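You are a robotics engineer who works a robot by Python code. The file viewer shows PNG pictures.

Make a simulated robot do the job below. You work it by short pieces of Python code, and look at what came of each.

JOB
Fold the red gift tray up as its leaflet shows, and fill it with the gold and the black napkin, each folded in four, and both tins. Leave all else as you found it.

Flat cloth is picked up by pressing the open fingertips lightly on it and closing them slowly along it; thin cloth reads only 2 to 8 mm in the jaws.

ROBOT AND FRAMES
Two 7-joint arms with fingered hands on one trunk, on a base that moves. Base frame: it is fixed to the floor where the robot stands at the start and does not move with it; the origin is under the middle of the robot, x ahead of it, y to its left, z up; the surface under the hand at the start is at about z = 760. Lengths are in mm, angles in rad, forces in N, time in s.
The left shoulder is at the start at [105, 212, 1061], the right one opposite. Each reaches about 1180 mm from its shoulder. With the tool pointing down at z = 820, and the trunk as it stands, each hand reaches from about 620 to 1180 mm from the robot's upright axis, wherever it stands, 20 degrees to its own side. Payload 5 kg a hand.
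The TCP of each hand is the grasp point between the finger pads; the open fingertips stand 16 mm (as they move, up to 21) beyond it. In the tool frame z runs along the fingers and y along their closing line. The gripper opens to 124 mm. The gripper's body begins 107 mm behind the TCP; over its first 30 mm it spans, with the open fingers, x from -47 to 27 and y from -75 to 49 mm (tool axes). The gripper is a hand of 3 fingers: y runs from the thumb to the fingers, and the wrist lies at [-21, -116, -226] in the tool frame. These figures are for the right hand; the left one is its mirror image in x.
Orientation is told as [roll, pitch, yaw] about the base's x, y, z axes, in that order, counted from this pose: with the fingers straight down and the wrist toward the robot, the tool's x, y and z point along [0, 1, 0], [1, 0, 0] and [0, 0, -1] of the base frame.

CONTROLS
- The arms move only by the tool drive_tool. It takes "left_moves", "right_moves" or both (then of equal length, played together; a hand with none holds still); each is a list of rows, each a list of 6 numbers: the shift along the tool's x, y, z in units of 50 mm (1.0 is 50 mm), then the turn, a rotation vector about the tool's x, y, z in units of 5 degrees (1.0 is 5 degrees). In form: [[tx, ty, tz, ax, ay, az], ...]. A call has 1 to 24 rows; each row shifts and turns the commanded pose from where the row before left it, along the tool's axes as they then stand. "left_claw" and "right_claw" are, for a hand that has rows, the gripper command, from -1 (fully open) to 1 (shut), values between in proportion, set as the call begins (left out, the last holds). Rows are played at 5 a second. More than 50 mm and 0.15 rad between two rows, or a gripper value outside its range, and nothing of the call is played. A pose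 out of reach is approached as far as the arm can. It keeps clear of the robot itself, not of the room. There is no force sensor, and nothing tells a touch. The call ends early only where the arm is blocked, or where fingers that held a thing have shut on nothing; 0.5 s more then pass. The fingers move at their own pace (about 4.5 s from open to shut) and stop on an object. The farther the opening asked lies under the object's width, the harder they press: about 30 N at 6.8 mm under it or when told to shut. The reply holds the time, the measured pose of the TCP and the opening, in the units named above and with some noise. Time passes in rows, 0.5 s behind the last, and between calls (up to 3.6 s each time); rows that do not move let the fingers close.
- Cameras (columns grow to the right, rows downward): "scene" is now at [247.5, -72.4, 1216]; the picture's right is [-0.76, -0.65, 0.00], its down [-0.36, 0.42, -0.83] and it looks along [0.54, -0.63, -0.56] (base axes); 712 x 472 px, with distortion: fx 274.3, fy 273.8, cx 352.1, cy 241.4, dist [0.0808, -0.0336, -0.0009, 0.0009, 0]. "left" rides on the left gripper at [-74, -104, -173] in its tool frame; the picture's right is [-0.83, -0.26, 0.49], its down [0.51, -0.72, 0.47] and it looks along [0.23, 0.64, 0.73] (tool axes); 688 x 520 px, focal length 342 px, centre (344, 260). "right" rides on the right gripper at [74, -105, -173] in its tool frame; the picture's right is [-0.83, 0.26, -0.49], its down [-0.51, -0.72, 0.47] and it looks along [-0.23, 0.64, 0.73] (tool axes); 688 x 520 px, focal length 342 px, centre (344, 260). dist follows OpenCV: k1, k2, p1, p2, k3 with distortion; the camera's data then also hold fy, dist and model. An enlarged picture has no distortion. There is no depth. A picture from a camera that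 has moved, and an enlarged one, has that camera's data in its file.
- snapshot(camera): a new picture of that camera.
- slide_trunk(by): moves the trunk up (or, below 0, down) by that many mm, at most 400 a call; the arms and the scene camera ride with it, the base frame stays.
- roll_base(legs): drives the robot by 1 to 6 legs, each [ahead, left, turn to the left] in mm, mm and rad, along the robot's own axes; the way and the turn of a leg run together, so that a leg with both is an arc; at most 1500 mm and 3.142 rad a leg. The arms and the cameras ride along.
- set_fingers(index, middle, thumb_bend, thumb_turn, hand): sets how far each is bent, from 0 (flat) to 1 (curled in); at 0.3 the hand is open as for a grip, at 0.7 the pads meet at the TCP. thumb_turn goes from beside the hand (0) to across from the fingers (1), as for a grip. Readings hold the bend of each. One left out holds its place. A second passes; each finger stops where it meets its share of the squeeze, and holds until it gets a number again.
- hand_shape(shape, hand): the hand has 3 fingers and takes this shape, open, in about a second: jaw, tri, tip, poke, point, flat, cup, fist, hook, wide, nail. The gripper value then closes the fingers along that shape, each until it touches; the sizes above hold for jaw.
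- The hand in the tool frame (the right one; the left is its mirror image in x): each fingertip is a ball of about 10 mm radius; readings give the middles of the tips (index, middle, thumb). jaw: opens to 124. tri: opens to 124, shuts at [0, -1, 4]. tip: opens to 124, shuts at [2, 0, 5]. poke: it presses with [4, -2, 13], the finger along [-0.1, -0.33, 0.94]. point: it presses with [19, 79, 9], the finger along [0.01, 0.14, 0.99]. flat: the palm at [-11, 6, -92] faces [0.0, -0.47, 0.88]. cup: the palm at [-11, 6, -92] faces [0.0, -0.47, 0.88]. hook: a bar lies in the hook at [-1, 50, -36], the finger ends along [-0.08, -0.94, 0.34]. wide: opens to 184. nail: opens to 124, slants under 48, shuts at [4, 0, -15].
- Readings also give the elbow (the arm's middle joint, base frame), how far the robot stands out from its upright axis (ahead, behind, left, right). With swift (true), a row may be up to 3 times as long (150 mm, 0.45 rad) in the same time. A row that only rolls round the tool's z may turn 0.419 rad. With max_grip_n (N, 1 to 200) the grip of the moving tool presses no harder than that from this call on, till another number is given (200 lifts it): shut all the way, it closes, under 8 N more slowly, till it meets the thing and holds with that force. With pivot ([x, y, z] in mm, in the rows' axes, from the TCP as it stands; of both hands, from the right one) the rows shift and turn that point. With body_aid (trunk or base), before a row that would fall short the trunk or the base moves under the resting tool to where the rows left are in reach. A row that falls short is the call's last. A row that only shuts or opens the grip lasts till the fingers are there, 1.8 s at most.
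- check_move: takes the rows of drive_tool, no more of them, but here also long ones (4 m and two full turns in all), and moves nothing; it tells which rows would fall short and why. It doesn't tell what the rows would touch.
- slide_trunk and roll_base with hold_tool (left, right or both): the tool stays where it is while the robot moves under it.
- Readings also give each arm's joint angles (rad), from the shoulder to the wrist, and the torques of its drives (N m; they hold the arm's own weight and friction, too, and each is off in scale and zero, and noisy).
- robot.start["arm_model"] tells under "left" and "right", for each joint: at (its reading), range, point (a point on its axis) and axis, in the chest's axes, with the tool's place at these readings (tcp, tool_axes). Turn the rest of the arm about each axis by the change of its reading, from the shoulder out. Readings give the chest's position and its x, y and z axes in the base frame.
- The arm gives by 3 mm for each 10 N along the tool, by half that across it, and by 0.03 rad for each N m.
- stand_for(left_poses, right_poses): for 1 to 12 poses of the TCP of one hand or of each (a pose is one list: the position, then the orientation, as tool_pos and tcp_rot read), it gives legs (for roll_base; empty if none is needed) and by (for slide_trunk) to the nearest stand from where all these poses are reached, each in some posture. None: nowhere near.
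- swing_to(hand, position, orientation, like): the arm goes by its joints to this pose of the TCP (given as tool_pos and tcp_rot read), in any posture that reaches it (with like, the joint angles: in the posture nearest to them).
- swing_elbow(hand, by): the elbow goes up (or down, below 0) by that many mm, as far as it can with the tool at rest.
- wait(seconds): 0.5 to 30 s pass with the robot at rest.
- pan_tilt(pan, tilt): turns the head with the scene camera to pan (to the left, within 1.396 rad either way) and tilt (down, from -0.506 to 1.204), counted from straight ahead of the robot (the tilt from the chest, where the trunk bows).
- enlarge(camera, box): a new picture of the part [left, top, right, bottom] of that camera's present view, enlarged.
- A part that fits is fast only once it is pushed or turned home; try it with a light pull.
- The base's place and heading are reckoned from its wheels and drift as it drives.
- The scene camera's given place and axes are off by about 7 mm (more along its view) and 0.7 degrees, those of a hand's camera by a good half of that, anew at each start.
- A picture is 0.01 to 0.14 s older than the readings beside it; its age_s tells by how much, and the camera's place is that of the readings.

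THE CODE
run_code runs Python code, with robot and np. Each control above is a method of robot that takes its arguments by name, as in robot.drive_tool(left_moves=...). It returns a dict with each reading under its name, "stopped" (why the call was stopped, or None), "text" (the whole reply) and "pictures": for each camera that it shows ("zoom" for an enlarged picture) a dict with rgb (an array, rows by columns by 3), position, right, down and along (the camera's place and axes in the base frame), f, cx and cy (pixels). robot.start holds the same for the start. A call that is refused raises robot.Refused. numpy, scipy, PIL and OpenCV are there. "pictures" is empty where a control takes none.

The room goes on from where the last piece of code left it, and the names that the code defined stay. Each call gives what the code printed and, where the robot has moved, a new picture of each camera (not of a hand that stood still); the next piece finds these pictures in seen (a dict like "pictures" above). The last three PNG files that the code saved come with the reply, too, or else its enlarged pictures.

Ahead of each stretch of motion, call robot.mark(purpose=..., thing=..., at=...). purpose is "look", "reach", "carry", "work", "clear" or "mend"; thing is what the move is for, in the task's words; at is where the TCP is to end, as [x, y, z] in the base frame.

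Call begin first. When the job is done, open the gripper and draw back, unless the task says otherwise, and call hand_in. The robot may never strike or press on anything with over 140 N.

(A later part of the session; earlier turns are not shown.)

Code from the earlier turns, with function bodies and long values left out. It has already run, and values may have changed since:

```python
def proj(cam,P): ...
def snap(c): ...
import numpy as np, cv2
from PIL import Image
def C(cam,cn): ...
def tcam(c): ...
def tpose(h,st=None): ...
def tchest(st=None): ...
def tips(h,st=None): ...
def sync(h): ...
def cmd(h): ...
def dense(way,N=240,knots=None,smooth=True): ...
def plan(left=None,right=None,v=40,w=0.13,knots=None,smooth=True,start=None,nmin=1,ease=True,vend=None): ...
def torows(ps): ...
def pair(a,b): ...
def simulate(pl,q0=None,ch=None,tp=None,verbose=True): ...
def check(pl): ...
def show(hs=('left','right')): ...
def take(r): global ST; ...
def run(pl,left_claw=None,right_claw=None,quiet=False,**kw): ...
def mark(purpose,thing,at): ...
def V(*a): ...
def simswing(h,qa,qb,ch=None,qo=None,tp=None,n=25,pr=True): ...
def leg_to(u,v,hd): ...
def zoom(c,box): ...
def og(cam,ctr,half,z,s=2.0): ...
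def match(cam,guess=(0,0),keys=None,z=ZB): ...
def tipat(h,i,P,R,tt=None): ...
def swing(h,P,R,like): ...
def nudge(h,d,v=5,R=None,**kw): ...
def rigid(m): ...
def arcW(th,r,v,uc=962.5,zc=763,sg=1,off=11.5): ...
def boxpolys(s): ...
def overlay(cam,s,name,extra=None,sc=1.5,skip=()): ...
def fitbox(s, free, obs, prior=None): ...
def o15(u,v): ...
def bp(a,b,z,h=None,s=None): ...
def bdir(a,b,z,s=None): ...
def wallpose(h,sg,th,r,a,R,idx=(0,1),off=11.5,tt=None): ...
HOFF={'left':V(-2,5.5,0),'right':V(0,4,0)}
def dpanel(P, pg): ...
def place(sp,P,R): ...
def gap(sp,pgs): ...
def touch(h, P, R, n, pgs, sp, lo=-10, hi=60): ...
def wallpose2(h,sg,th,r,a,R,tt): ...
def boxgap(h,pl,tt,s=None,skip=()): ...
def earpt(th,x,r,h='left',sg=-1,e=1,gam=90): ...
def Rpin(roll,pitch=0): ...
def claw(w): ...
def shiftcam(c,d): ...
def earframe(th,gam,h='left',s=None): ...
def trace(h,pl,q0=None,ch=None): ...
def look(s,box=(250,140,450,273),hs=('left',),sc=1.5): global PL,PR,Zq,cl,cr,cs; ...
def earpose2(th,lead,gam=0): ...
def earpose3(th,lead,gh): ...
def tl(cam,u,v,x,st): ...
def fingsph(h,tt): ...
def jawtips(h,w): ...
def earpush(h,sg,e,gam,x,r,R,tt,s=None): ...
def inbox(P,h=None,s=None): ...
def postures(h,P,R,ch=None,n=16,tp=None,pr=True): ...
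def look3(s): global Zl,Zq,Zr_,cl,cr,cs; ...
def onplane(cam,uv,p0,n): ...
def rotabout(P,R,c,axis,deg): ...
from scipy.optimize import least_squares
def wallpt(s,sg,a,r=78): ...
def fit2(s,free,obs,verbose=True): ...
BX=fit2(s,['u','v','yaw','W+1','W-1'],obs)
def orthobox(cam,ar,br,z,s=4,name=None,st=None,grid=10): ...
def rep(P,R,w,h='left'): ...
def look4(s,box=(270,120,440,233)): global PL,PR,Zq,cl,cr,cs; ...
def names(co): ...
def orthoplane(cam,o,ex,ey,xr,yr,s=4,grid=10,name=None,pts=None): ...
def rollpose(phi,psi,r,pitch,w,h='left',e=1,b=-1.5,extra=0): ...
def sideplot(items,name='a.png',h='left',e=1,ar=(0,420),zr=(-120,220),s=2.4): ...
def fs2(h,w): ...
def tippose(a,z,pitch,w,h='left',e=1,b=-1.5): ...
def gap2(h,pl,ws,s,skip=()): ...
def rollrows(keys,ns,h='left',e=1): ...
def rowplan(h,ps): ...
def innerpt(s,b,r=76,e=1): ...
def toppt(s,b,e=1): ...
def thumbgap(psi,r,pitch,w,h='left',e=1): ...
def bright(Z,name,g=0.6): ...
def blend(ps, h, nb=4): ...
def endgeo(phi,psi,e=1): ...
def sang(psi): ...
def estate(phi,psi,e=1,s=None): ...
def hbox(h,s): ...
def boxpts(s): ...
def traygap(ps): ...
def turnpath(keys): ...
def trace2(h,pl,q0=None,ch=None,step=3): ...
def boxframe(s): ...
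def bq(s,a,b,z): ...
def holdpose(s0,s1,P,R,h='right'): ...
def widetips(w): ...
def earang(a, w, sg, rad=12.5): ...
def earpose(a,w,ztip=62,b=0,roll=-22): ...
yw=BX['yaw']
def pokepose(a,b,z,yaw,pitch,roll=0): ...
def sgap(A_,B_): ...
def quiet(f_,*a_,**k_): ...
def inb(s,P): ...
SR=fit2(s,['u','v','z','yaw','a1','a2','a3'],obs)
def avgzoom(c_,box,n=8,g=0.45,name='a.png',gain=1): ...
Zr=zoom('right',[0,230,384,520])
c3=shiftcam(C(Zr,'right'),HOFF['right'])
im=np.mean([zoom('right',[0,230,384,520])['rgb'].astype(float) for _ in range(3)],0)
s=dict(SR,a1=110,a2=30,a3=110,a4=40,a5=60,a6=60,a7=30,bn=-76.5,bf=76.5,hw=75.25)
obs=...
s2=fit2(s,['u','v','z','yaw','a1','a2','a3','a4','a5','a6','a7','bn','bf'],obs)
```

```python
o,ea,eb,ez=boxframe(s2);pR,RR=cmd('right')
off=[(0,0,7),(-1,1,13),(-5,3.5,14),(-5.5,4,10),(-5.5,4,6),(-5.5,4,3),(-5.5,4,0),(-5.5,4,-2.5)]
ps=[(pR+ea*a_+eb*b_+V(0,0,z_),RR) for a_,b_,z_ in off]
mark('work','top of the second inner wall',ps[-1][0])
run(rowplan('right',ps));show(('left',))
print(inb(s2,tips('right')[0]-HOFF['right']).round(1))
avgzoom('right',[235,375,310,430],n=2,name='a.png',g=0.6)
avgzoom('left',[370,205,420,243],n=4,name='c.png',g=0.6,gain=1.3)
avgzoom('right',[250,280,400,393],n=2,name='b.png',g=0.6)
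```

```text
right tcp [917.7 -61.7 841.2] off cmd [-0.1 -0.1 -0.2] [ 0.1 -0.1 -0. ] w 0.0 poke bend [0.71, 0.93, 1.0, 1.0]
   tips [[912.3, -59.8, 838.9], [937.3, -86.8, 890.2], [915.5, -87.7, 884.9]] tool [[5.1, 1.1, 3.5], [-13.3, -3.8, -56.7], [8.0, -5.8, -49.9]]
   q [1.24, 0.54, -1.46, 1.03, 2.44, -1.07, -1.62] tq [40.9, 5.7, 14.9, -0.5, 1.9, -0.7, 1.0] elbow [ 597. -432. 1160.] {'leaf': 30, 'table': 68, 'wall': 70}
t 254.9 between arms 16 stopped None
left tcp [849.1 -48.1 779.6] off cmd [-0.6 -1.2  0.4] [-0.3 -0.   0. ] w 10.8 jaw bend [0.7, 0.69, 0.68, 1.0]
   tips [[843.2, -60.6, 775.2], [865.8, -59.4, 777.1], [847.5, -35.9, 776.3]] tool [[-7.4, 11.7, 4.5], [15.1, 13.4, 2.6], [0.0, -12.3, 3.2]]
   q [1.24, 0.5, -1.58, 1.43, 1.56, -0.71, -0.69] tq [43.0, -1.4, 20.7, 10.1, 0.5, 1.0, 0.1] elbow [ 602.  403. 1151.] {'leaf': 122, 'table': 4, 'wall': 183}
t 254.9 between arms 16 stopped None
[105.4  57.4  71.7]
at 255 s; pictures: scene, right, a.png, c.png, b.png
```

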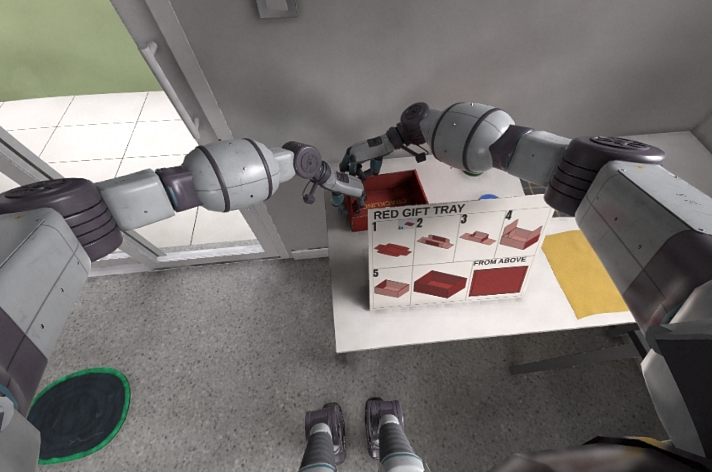

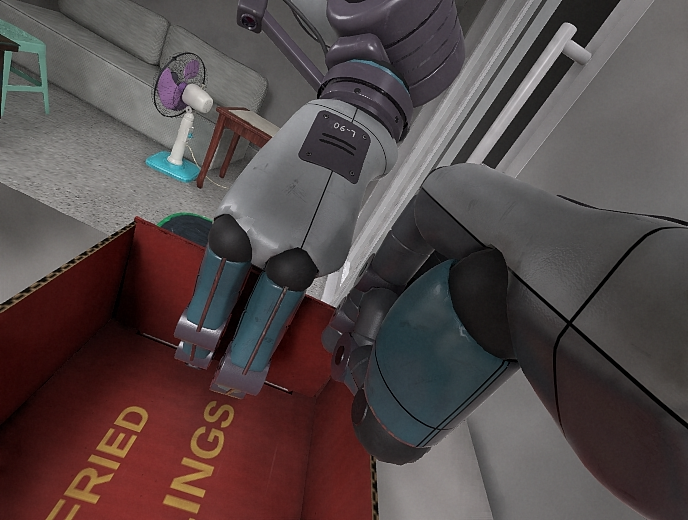

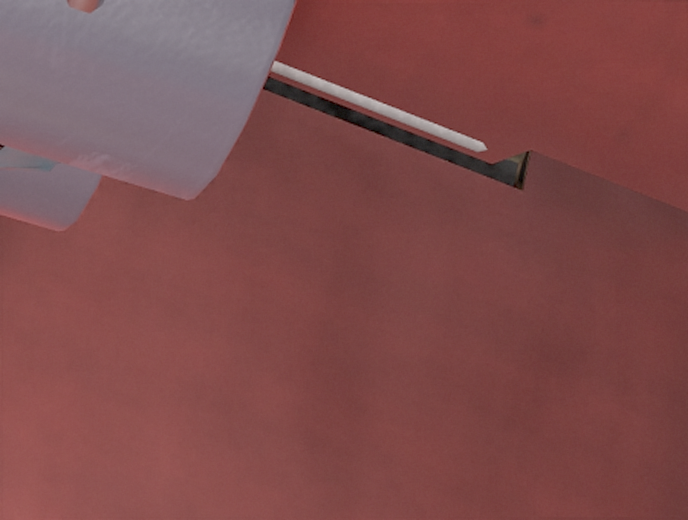

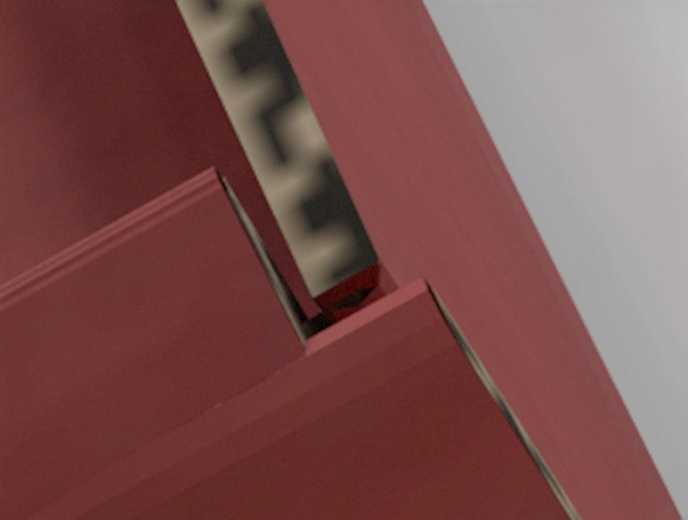

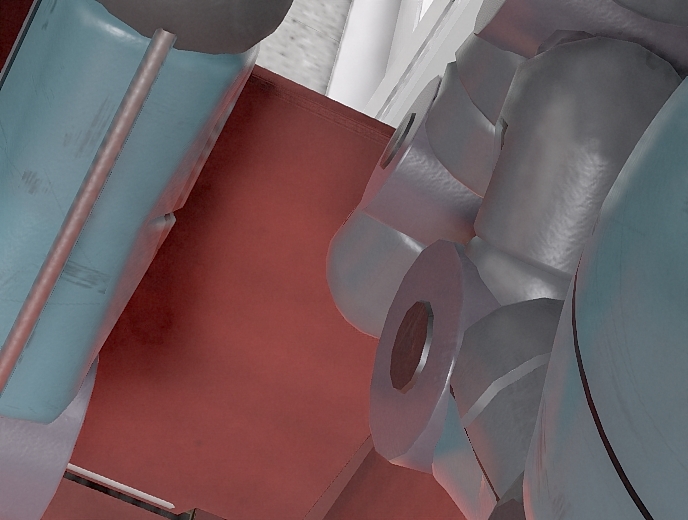

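```python
pR,RR=cmd('right')
mark('clear','second inner wall of the red gift tray',pR+V(0,0,32))
run(rowplan('right',[(pR+ea*a_+V(0,0,z_),RR) for a_,z_ in ((-5,2),(-9,8),(-9,20),(-3,32))]))
avgzoom('right',[100,330,340,500],n=1,name='a.png',g=0.6)
p,R=cmd('left')
run(rowplan('left',[(p+bdir(-2,0,1)*f_,R) for f_ in (0.3,0.6,1,1)]),left_claw=claw(26))
avgzoom('right',[100,330,340,500],n=1,name='b.png',g=0.6)
avgzoom('left',[350,190,450,266],n=2,name='c.png',g=0.6,gain=1.3)
```

```text
right tcp [917.1 -65.  872.2] off cmd [-0.9 -0.4 -1.2] [ 0.1  0.  -0.1] w 0.0 poke bend [0.71, 0.93, 1.0, 1.0]
   tips [[911.6, -63.1, 869.9], [936.7, -90.1, 921.1], [914.9, -91.0, 915.9]] tool [[5.1, 1.1, 3.5], [-13.3, -3.8, -56.7], [8.0, -5.8, -49.9]]
   q [1.27, 0.57, -1.45, 1.1, 2.42, -1.07, -1.57] tq [39.7, 6.7, 16.0, 0.0, 1.9, -0.7, 0.9] elbow [ 594. -447. 1173.] {'leaf': 43, 'table': 99, 'wall': 70}
t 256.3 between arms 16 stopped None
left tcp [848.4 -50.1 779.2] off cmd [-1.4 -1.2 -1. ] [-0.3 -0.   0. ] w 19.2 jaw bend [0.64, 0.63, 0.65, 1.0]
   tips [[841.6, -71.8, 774.8], [866.1, -68.0, 775.4], [846.5, -32.3, 776.1]] tool [[-9.5, 20.6, 4.5], [15.2, 20.0, 3.9], [0.4, -17.9, 3.0]]
   q [1.24, 0.5, -1.58, 1.43, 1.56, -0.7, -0.68] tq [42.9, -0.8, 20.6, 9.4, 0.4, 0.9, 0.1] elbow [ 602.  402. 1151.] {'leaf': 119, 'table': 3, 'wall': 184}
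t 259.0 between arms 14 stopped None
at 259 s; pictures: scene, right, left, a.png, b.png, c.png
```

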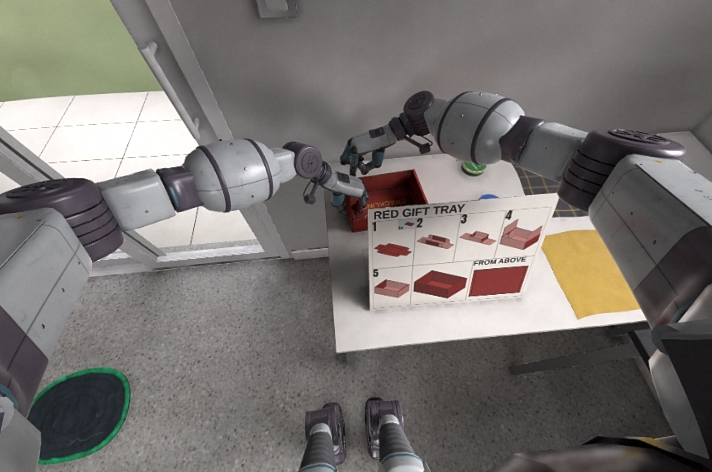

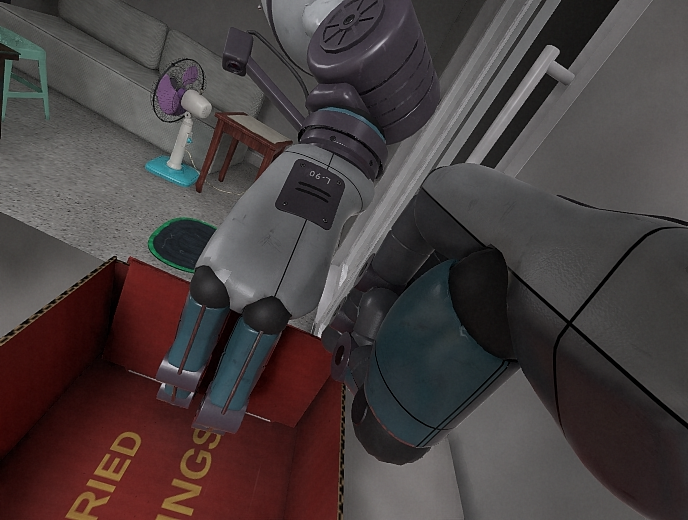

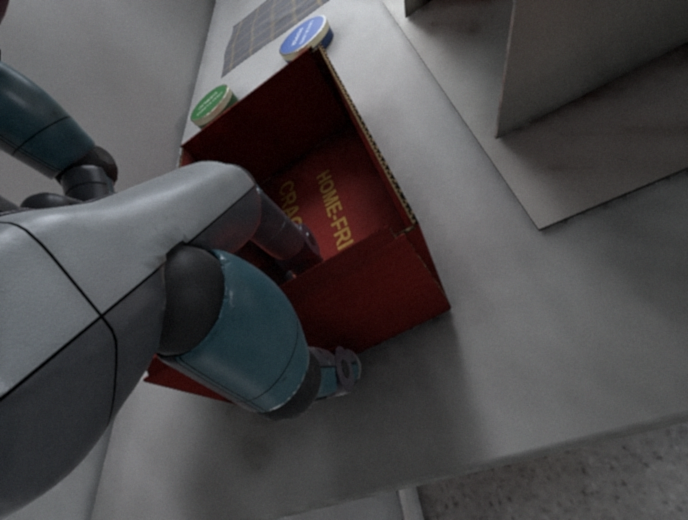

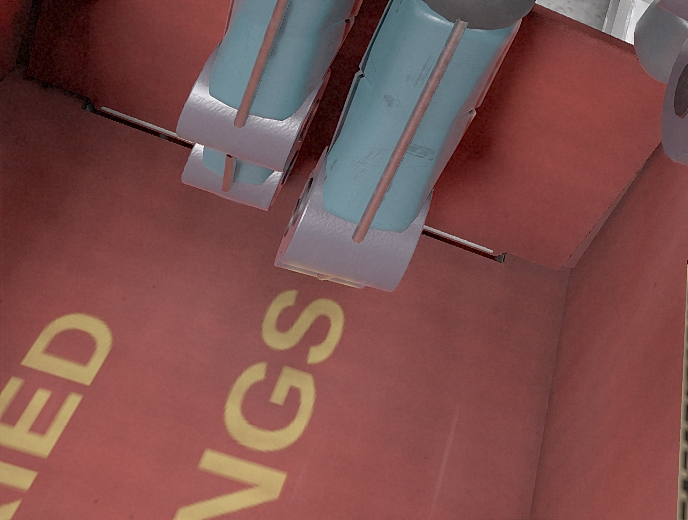

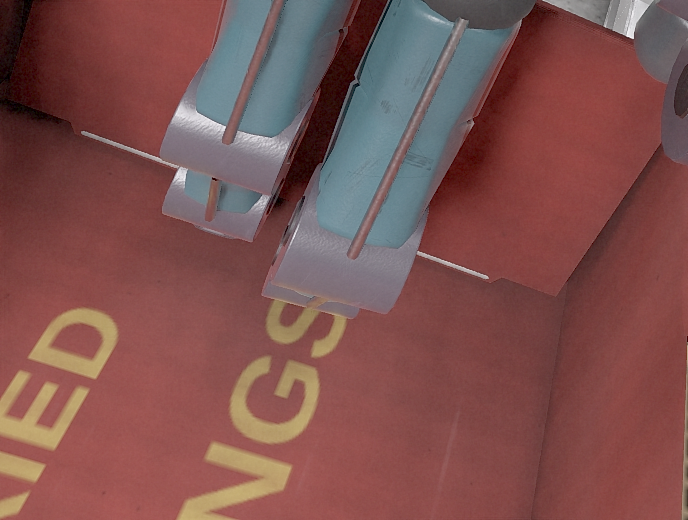

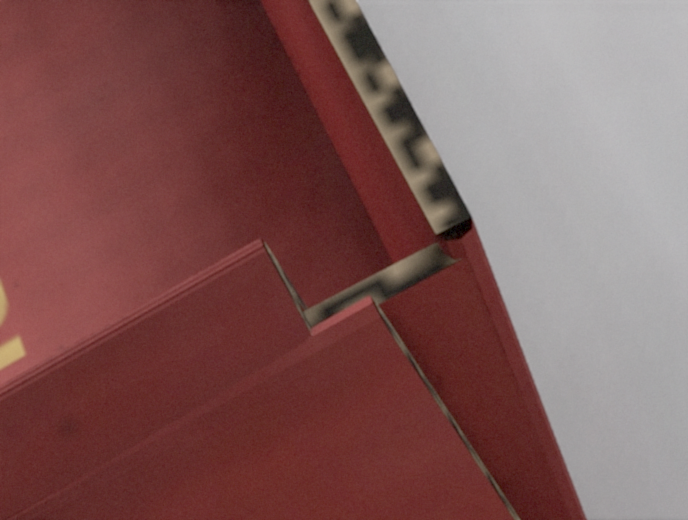

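```python
show(('left','right'))
print(BX, yw)
import inspect
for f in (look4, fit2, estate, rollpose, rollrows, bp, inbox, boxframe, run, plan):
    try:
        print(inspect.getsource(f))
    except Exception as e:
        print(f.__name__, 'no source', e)
```

```text
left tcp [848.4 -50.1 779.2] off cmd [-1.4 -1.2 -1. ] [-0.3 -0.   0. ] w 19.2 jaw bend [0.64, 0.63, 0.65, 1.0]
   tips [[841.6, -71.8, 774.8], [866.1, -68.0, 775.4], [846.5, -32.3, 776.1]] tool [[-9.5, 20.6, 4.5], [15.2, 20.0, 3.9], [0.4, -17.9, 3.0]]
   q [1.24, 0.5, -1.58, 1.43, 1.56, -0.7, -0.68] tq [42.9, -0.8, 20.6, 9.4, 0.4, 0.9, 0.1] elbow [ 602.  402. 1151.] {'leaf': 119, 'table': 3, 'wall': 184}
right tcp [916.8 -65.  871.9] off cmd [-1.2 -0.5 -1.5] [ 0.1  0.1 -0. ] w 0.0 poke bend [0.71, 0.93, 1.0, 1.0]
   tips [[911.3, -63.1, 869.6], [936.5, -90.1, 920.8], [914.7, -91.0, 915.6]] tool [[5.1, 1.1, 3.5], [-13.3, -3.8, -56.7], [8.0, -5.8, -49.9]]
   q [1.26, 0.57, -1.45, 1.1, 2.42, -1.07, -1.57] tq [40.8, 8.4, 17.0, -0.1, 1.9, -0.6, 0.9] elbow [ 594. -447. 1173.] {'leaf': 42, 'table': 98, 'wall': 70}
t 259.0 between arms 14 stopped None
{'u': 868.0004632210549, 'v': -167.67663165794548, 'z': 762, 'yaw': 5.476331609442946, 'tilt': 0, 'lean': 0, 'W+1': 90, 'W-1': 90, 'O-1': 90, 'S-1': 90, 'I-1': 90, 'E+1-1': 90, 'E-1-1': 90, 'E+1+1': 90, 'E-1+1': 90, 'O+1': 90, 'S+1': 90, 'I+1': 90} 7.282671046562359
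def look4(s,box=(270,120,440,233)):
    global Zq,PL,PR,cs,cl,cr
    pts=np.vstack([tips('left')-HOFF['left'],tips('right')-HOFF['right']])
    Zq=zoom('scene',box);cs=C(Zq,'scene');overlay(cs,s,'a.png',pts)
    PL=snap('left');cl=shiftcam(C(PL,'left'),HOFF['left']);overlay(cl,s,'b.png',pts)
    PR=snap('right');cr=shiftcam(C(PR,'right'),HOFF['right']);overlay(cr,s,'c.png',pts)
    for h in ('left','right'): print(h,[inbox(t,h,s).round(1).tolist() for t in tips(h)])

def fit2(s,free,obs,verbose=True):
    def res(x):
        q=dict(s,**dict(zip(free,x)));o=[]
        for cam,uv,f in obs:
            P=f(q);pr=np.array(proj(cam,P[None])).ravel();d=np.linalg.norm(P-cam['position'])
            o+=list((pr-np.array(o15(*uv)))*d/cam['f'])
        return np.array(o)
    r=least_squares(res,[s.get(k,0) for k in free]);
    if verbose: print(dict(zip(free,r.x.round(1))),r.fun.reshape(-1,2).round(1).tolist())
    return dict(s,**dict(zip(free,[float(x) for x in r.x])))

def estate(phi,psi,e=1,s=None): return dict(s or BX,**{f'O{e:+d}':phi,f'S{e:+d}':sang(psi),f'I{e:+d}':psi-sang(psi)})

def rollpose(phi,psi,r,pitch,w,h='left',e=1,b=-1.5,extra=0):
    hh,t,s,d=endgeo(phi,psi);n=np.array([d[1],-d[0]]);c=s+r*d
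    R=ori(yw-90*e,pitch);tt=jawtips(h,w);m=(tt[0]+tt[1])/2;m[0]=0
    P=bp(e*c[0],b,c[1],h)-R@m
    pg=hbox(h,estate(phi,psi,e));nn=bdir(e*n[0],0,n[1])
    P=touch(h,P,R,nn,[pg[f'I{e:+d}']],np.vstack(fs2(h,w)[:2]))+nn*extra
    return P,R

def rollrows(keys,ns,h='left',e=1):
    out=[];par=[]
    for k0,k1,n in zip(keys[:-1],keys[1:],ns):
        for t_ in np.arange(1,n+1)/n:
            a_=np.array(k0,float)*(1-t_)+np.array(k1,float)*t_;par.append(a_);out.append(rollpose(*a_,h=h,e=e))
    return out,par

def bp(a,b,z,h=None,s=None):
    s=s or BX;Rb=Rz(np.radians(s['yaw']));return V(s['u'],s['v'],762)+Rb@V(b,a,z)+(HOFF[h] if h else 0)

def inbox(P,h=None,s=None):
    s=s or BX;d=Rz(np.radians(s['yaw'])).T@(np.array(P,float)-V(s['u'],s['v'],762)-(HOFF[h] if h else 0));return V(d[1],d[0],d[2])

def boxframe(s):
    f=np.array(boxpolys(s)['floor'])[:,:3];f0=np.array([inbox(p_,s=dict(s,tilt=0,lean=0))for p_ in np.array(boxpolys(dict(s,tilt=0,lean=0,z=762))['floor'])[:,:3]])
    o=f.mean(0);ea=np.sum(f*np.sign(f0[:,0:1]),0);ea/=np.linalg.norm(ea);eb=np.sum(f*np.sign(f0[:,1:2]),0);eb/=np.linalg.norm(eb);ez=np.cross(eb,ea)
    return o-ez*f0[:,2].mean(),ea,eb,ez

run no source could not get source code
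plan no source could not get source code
at 259 s; pictures: none, as the robot has not moved
```

```python
from PIL import Image
S0=snap('scene');PL=snap('left');PR=snap('right')
Image.fromarray(S0['rgb']).resize((1424,944),Image.LANCZOS).save('a.png')
bright(PL,'b.png',0.7);bright(PR,'c.png',0.7)
```

```text
at 259 s; pictures: a.png, b.png, c.png
```

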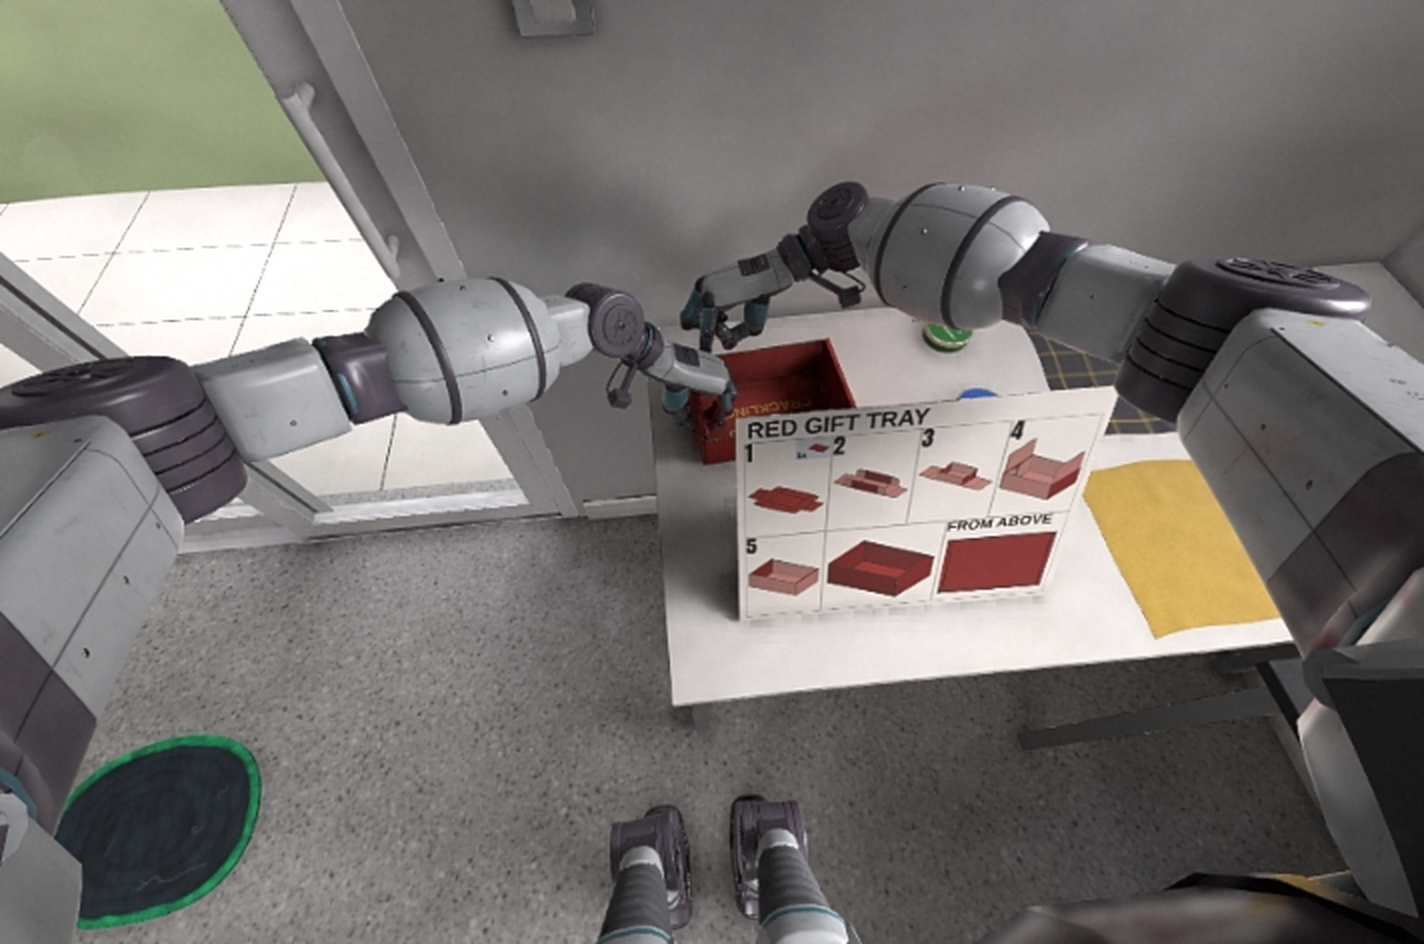

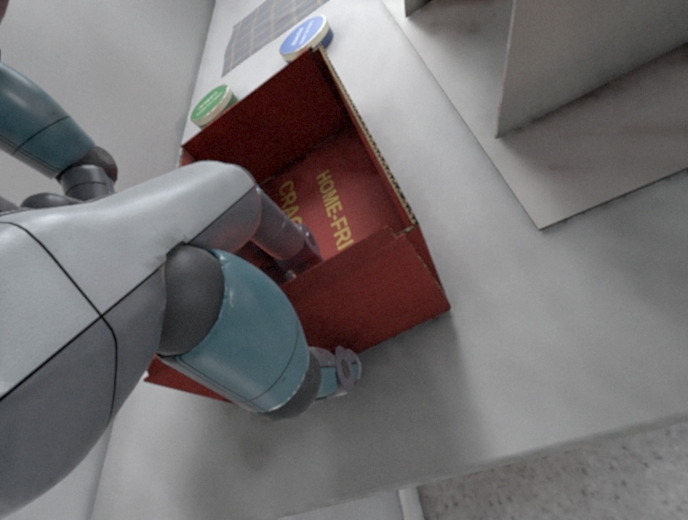

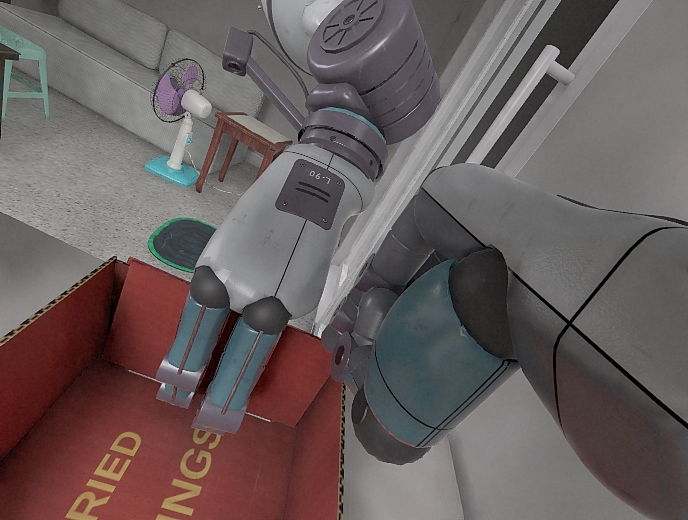

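```python
Z1=avgzoom('left',(290,160,470,330),4,0.7,'a.png')
Z2=avgzoom('right',(60,230,360,470),4,0.7,'b.png')
Z3=avgzoom('left',(160,30,400,230),6,0.55,'c.png')
```

```text
at 259 s; pictures: a.png, b.png, c.png
```

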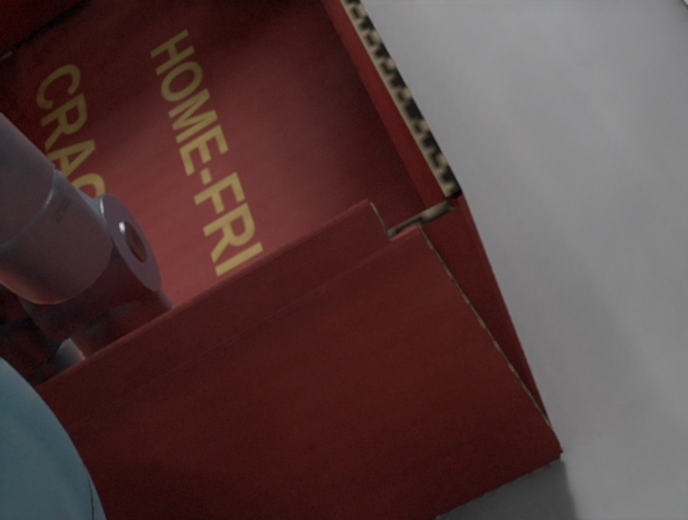

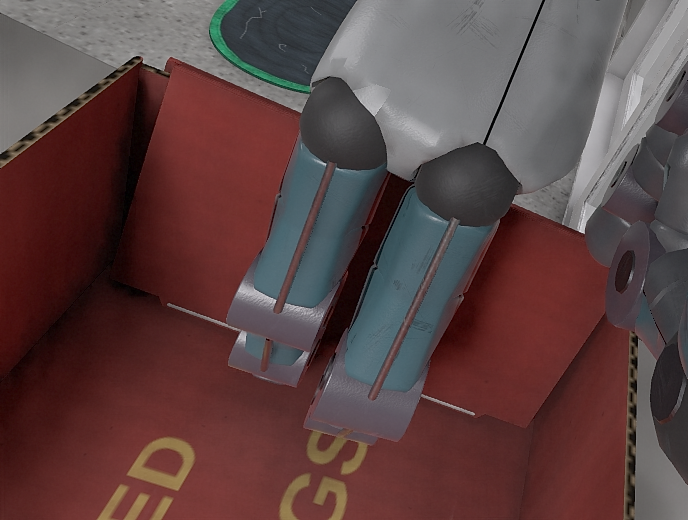

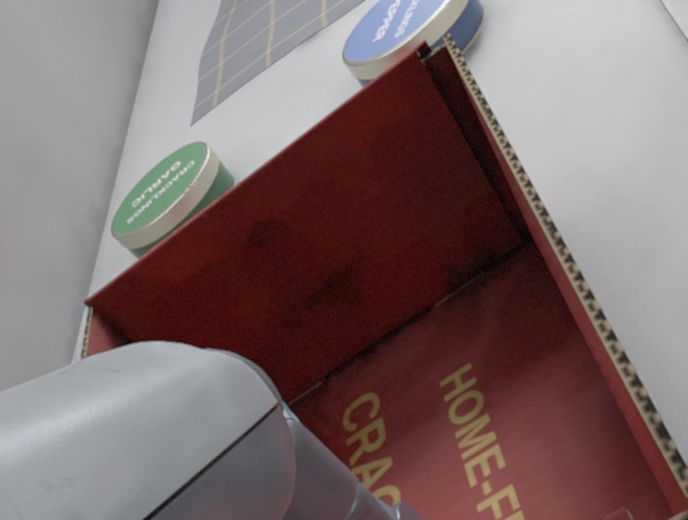

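```python
pg=boxpolys(dict(BX))
for k,v_ in pg.items():
    print(k,[inbox(np.array(p_)[:3]).round(1).tolist() for p_ in v_])
Z1=avgzoom('scene',(365,205,475,315),6,0.8,'a.png')
Z1=avgzoom('scene',(455,205,555,305),6,0.8,'b.png')
import glob,os
print(sorted(glob.glob('*.png'))[:80])
```

```text
floor [[-117.0, -76.5, 0.0], [-117.0, 76.5, 0.0], [117.0, 76.5, 0.0], [117.0, -76.5, 0.0]]
slot+1+1 [[109.8, 25.0, 0.0], [114.5, 25.0, 0.0], [114.5, 56.0, 0.0], [109.8, 56.0, 0.0]]
slot-1+1 [[109.8, -25.0, 0.0], [114.5, -25.0, 0.0], [114.5, -56.0, 0.0], [109.8, -56.0, 0.0]]
slot+1-1 [[-109.8, 25.0, 0.0], [-114.5, 25.0, 0.0], [-114.5, 56.0, 0.0], [-109.8, 56.0, 0.0]]
slot-1-1 [[-109.8, -25.0, 0.0], [-114.5, -25.0, 0.0], [-114.5, -56.0, 0.0], [-109.8, -56.0, 0.0]]
W+1 [[-115.5, 76.5, 0.0], [-115.5, 76.5, 78.0], [115.5, 76.5, 78.0], [115.5, 76.5, 0.0]]
E+1+1 [[114.5, 76.5, 3.0], [114.5, 6.5, 3.0], [114.5, 3.5, 6.0], [114.5, 3.5, 61.5], [114.5, 28.5, 73.5], [114.5, 76.5, 76.0]]
E+1-1 [[-114.5, 76.5, 3.0], [-114.5, 6.5, 3.0], [-114.5, 3.5, 6.0], [-114.5, 3.5, 61.5], [-114.5, 28.5, 73.5], [-114.5, 76.5, 76.0]]
W-1 [[-115.5, -76.5, 0.0], [-115.5, -76.5, 78.0], [115.5, -76.5, 78.0], [115.5, -76.5, 0.0]]
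E-1+1 [[114.5, -76.5, 3.0], [114.5, -6.5, 3.0], [114.5, -3.5, 6.0], [114.5, -3.5, 61.5], [114.5, -28.5, 73.5], [114.5, -76.5, 76.0]]
E-1-1 [[-114.5, -76.5, 3.0], [-114.5, -6.5, 3.0], [-114.5, -3.5, 6.0], [-114.5, -3.5, 61.5], [-114.5, -28.5, 73.5], [-114.5, -76.5, 76.0]]
O+1 [[117.0, -78.5, 0.0], [117.0, -78.5, 80.0], [117.0, 78.5, 80.0], [117.0, 78.5, 0.0]]
S+1 [[117.0, -74.5, 80.0], [111.0, -74.5, 80.0], [111.0, 74.5, 80.0], [117.0, 74.5, 80.0]]
I+1 [[111.0, -74.5, 80.0], [111.0, -71.0, 4.0], [111.0, 71.0, 4.0], [111.0, 74.5, 80.0]]
T+1+1 [[111.0, 25.0, 4.0], [111.0, 27.0, 0.5], [111.0, 54.0, 0.5], [111.0, 56.0, 4.0]]
T-1+1 [[111.0, -25.0, 4.0], [111.0, -27.0, 0.5], [111.0, -54.0, 0.5], [111.0, -56.0, 4.0]]
O-1 [[-117.0, -78.5, 0.0], [-117.0, -78.5, 80.0], [-117.0, 78.5, 80.0], [-117.0, 78.5, 0.0]]
S-1 [[-117.0, -74.5, 80.0], [-111.0, -74.5, 80.0], [-111.0, 74.5, 80.0], [-117.0, 74.5, 80.0]]
I-1 [[-111.0, -74.5, 80.0], [-111.0, -71.0, 4.0], [-111.0, 71.0, 4.0], [-111.0, 74.5, 80.0]]
T+1-1 [[-111.0, 25.0, 4.0], [-111.0, 27.0, 0.5], [-111.0, 54.0, 0.5], [-111.0, 56.0, 4.0]]
T-1-1 [[-111.0, -25.0, 4.0], [-111.0, -27.0, 0.5], [-111.0, -54.0, 0.5], [-111.0, -56.0, 4.0]]
['a.png', 'a0.png', 'b.png', 'c.png', 'd.png', 'l.png', 'o1.png', 'o2.png', 'o3.png', 'r.png']
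at 259 s; pictures: a.png, b.png
```

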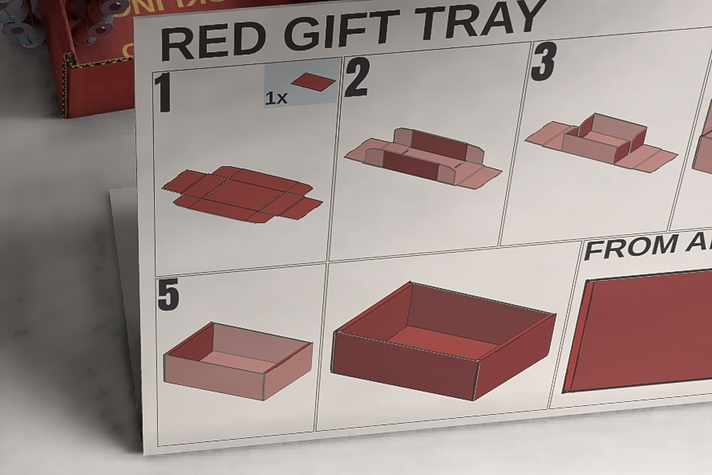

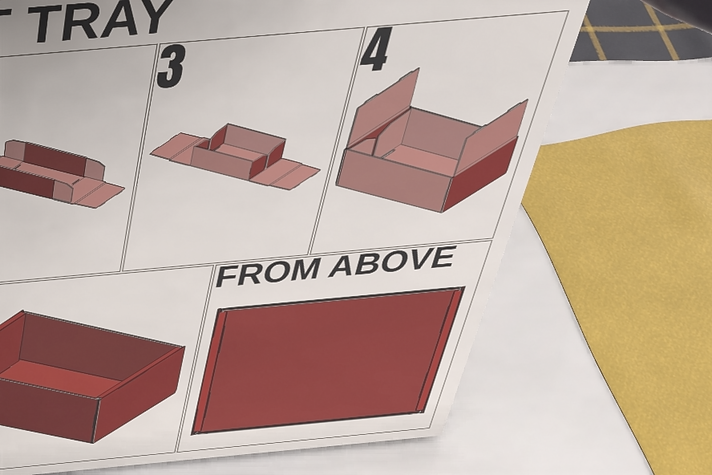

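```python
def az(c_,box,name,n=6,g=0.7,up=2,gain=1):
    Zs=[zoom(c_,box) for _ in range(n)]
    im=np.mean([z_['rgb'].astype(float) for z_ in Zs],0)
    im=np.clip((im*gain/255.)**g*255,0,255).astype(np.uint8)
    I=Image.fromarray(im);I=I.resize((I.width*up,I.height*up),Image.BICUBIC);I.save(name)
    cam=C(Zs[0],c_)
    if c_!='scene': cam=shiftcam(cam,HOFF[c_])
    cam=dict(cam);cam['up']=up;cam['img']=np.array(I)
    return cam
def pxy(cam,P):
    pr=np.array(proj(cam,np.atleast_2d(P))).reshape(-1,2);return (pr+.5)*cam['up']-.5
def fit3(s,free,obs,verbose=True,prior=None):
    def res(x_):
        q=dict(s,**dict(zip(free,x_)));o=[]
        for cam,uv,f in obs:
            P=f(q);pr=pxy(cam,P)[0];d=np.linalg.norm(P-cam['position'])
            o+=list((pr-np.array(uv))*d/cam['f']/cam['up'])
        for k,(m_,sd) in (prior or {}).items(): o.append((q[k]-m_)/sd)
        return np.array(o)
    r=least_squares(res,[s.get(k,0) for k in free])
    if verbose: print({k:round(float(v_),1) for k,v_ in zip(free,r.x)},r.fun[:2*len(obs)].reshape(-1,2).round(1).tolist())
    return dict(s,**dict(zip(free,[float(v_) for v_ in r.x])))
cA=az('left',(270,170,480,330),'a.png')
cB=az('right',(70,240,370,467),'b.png')
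cC=az('left',(160,30,400,211),'c.png',g=0.55)
print(pxy(cA,bq(s2,117,-78.5,0)),pxy(cB,bq(s2,111,-40,0)))
```

```text
[[1184.48834179  786.91648312]] [[378.23308923 583.89748094]]
at 259 s; pictures: a.png, b.png, c.png
```

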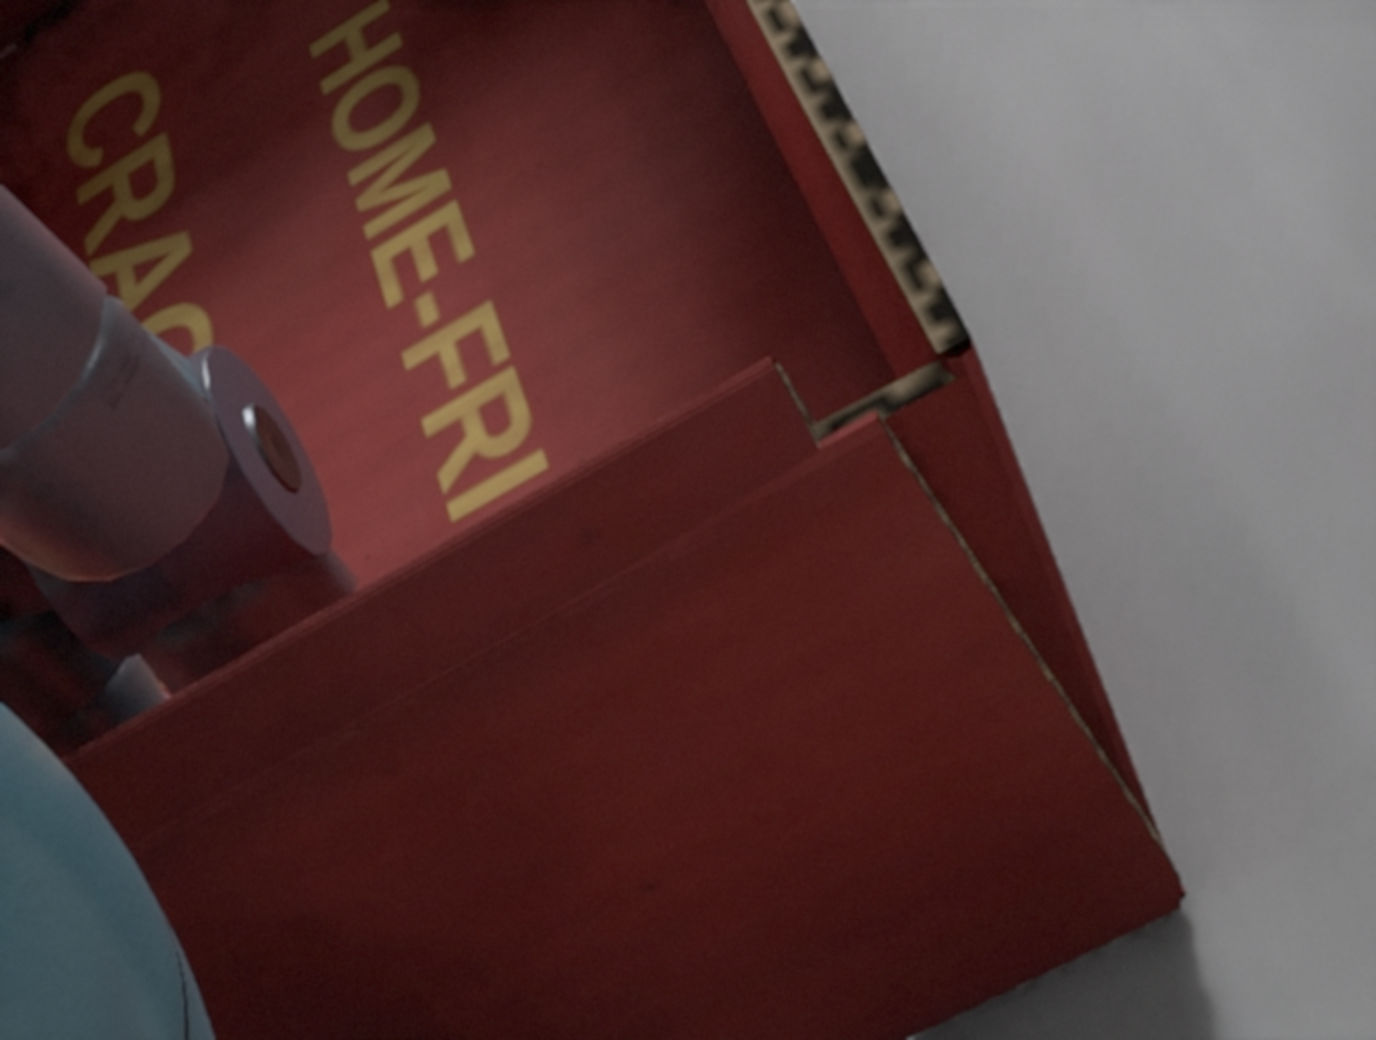

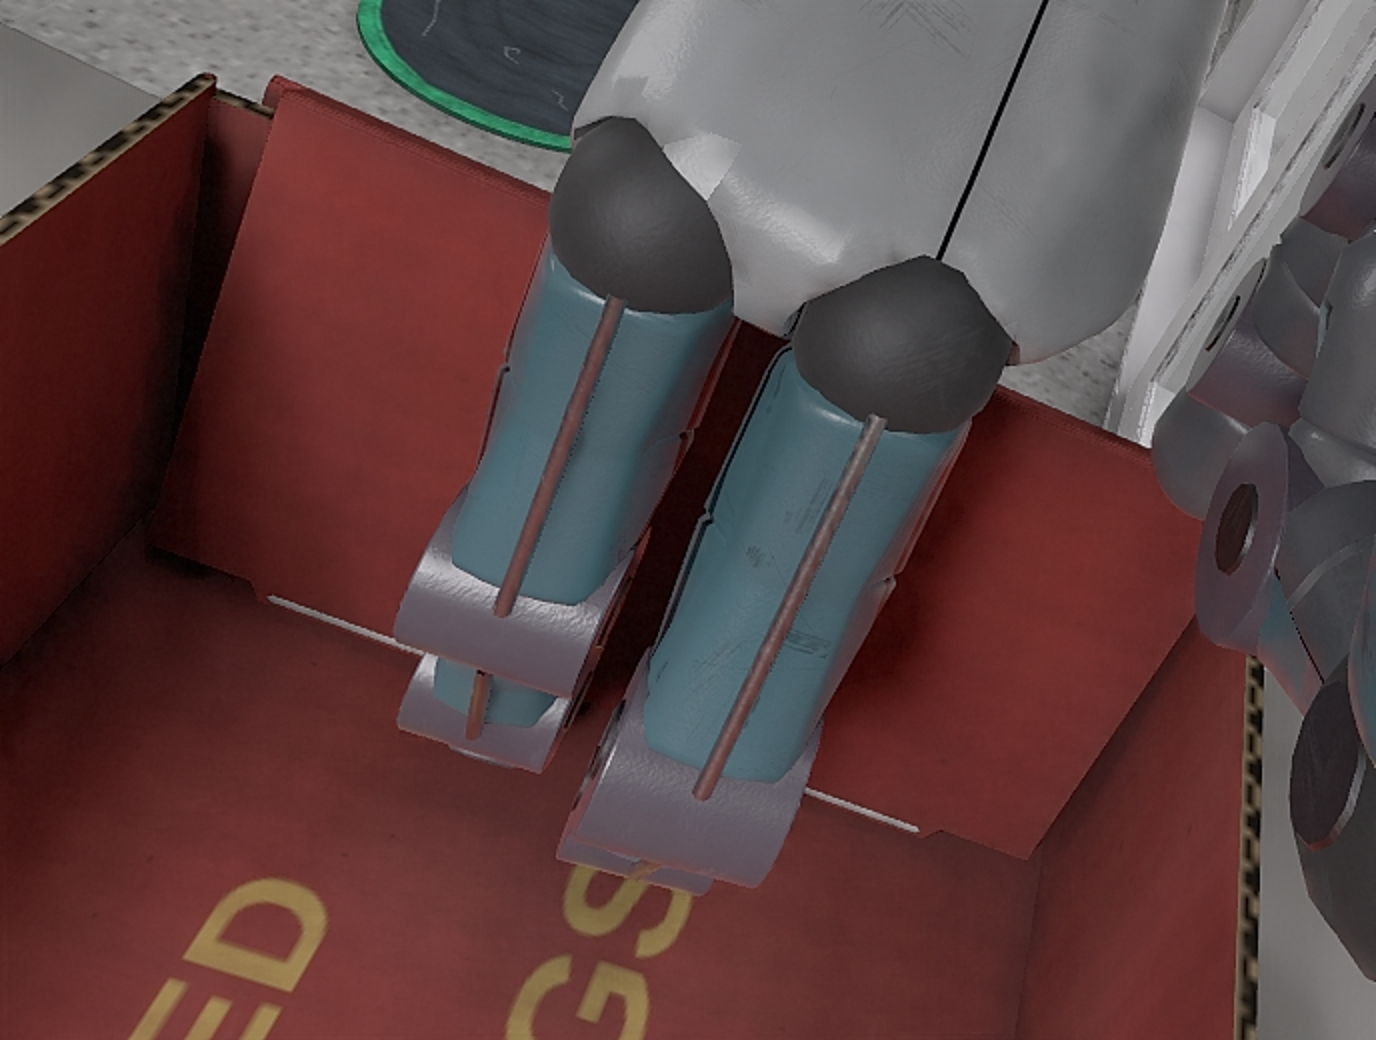

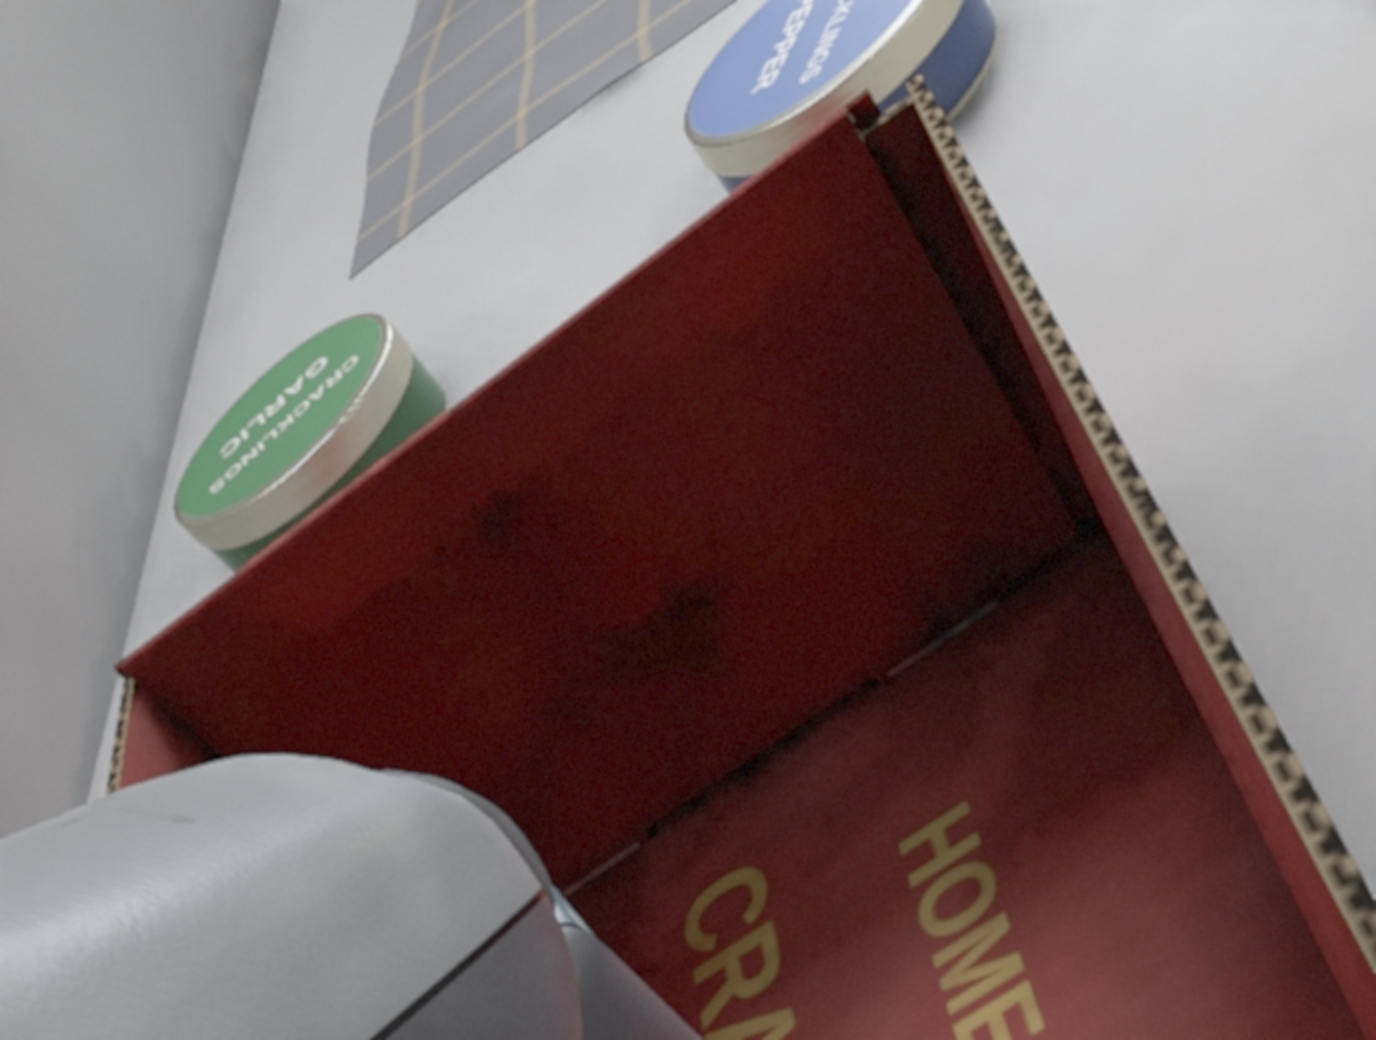

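```python
def dd(t): return np.array([np.cos(np.radians(t)),np.sin(np.radians(t))])
def wallpt(q,sb,a,hgt,off=0):
    d=dd(q[f'W{sb:+d}']);return bq(q,a,sb*(76.5+hgt*d[0]+off*d[1]),hgt*d[1]-off*d[0])
def endpt(q,e,part,t,b,off=0):
    phi,t1,t2=q[f'O{e:+d}'],q[f'S{e:+d}'],q[f'I{e:+d}']
    h=np.array([117,0.]);L=q.get('LO',80);sw=q.get('SW',6)
    if part=='O': p=h+t*dd(phi);an=phi
    elif part=='S': p=h+L*dd(phi)+t*dd(phi+t1);an=phi+t1
    else: p=h+L*dd(phi)+sw*dd(phi+t1)+t*dd(phi+t1+t2);an=phi+t1+t2
    p=p+off*dd(an-90)
    return bq(q,e*p[0],b,p[1])
obsL=[(cA,(1184,897),lambda q:endpt(q,1,'O',-1,-78.5,1.25)),
(cA,(884,418),lambda q:endpt(q,1,'O',q.get('LO',80),-78.5,1.0)),
(cA,(820,448),lambda q:endpt(q,1,'S',0,-74.5,1.25)),
(cA,(777,362),lambda q:endpt(q,1,'S',q.get('SW',6),-74.5,1.25)),
(cA,(955,348),lambda q:wallpt(q,-1,115.5,78)),
(cC,(868,93),lambda q:endpt(q,-1,'O',81,-78.5,0)),
(cC,(118,667),lambda q:endpt(q,-1,'O',81,78.5,0)),
(cC,(915,80),lambda q:wallpt(q,-1,-115.5,78)),
(cC,(128,682),lambda q:wallpt(q,1,-115.5,78)),
(cC,(998,604),lambda q:bq(q,-109.75,-54,1.25)),
(cC,(890,678),lambda q:bq(q,-109.75,-27,1.25)),
(cC,(640,845),lambda q:bq(q,-109.75,27,1.25))]
s0=dict(BX,**{'S+1':50,'I+1':120,'W-1':83})
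sL=fit3(s0,['u','v','z','yaw','W-1','W+1','O+1','S+1','O-1'],obsL)
obsR=[(cB,(208,78),lambda q:wallpt(q,-1,115.5,78)),
(cB,(288,88),lambda q:endpt(q,1,'I',0,-74.5,1.25)),
(cB,(148,545),lambda q:endpt(q,1,'I',76,-71,1.25)),
(cB,(1028,858),lambda q:endpt(q,1,'I',76,71,1.25)),
(cB,(270,598),lambda q:endpt(q,1,'I',79,-53,1.25)),
(cB,(918,830),lambda q:endpt(q,1,'I',79,53,1.25))]
sR=fit3(sL,['u','v','z','yaw','I+1'],obsR)
sA=fit3(sL,['u','v','z','yaw','W-1','W+1','O+1','S+1','O-1','I+1'],obsL+obsR)
for s_ in (sL,sR,sA): print([inb(s_,t-HOFF['left']).round(1).tolist() for t in tips('left')], inb(s_,tips('right')[0]-HOFF['right']).round(1))
```

```text
{'u': 867.0, 'v': -163.9, 'z': 764.6, 'yaw': 4.7, 'W-1': 83.5, 'W+1': 89.5, 'O+1': 89.1, 'S+1': 48.9, 'O-1': 89.9} [[0.3, -1.3], [-0.6, 0.5], [-0.3, -0.1], [-0.5, 0.3], [0.4, 0.5], [-0.7, -1.0], [-1.6, 0.7], [0.2, 0.7], [0.3, 0.4], [1.6, -0.7], [-1.3, 1.1], [2.3, -0.8]]
{'u': 866.7, 'v': -168.9, 'z': 759.9, 'yaw': 6.0, 'I+1': 121.7} [[0.3, 0.8], [0.4, 0.4], [-0.4, -1.2], [0.2, -0.5], [-1.0, 0.1], [0.6, 0.5]]
{'u': 866.8, 'v': -167.6, 'z': 762.1, 'yaw': 5.4, 'W-1': 82.9, 'W+1': 89.0, 'O+1': 87.8, 'S+1': 86.9, 'O-1': 88.6, 'I+1': 84.0} [[0.8, -5.4], [1.2, -1.1], [1.2, -2.5], [1.9, -1.0], [2.1, -2.8], [-1.4, -0.2], [0.3, 0.6], [0.6, 1.7], [1.5, 1.8], [1.1, -0.6], [-1.4, 1.2], [2.9, -0.7], [3.0, -2.1], [3.2, 0.9], [1.8, -0.9], [0.9, 0.9], [0.8, 0.6], [1.4, 1.7]]
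[[89.2, -15.6, 16.3], [91.0, 9.0, 16.8], [128.1, -7.5, 17.6]] [ 92.9  52.1 102. ]
[[94.5, -12.8, 20.9], [95.7, 11.9, 21.5], [133.2, -3.8, 22.2]] [ 96.6  55.  106.7]
[[93.0, -13.9, 18.7], [94.5, 10.7, 19.3], [131.9, -5.3, 20.0]] [ 95.9  53.8 104.5]
at 259 s; pictures: none, as the robot has not moved
```

```python
cD=az('right',(95,345,175,405),'a.png',g=0.6)
cE=az('right',(235,390,315,450),'b.png',g=0.6)
cF=az('left',(250,110,360,193),'c.png',n=20,g=0.5,gain=1.6)
```

```text
at 259 s; pictures: a.png, b.png, c.png
```

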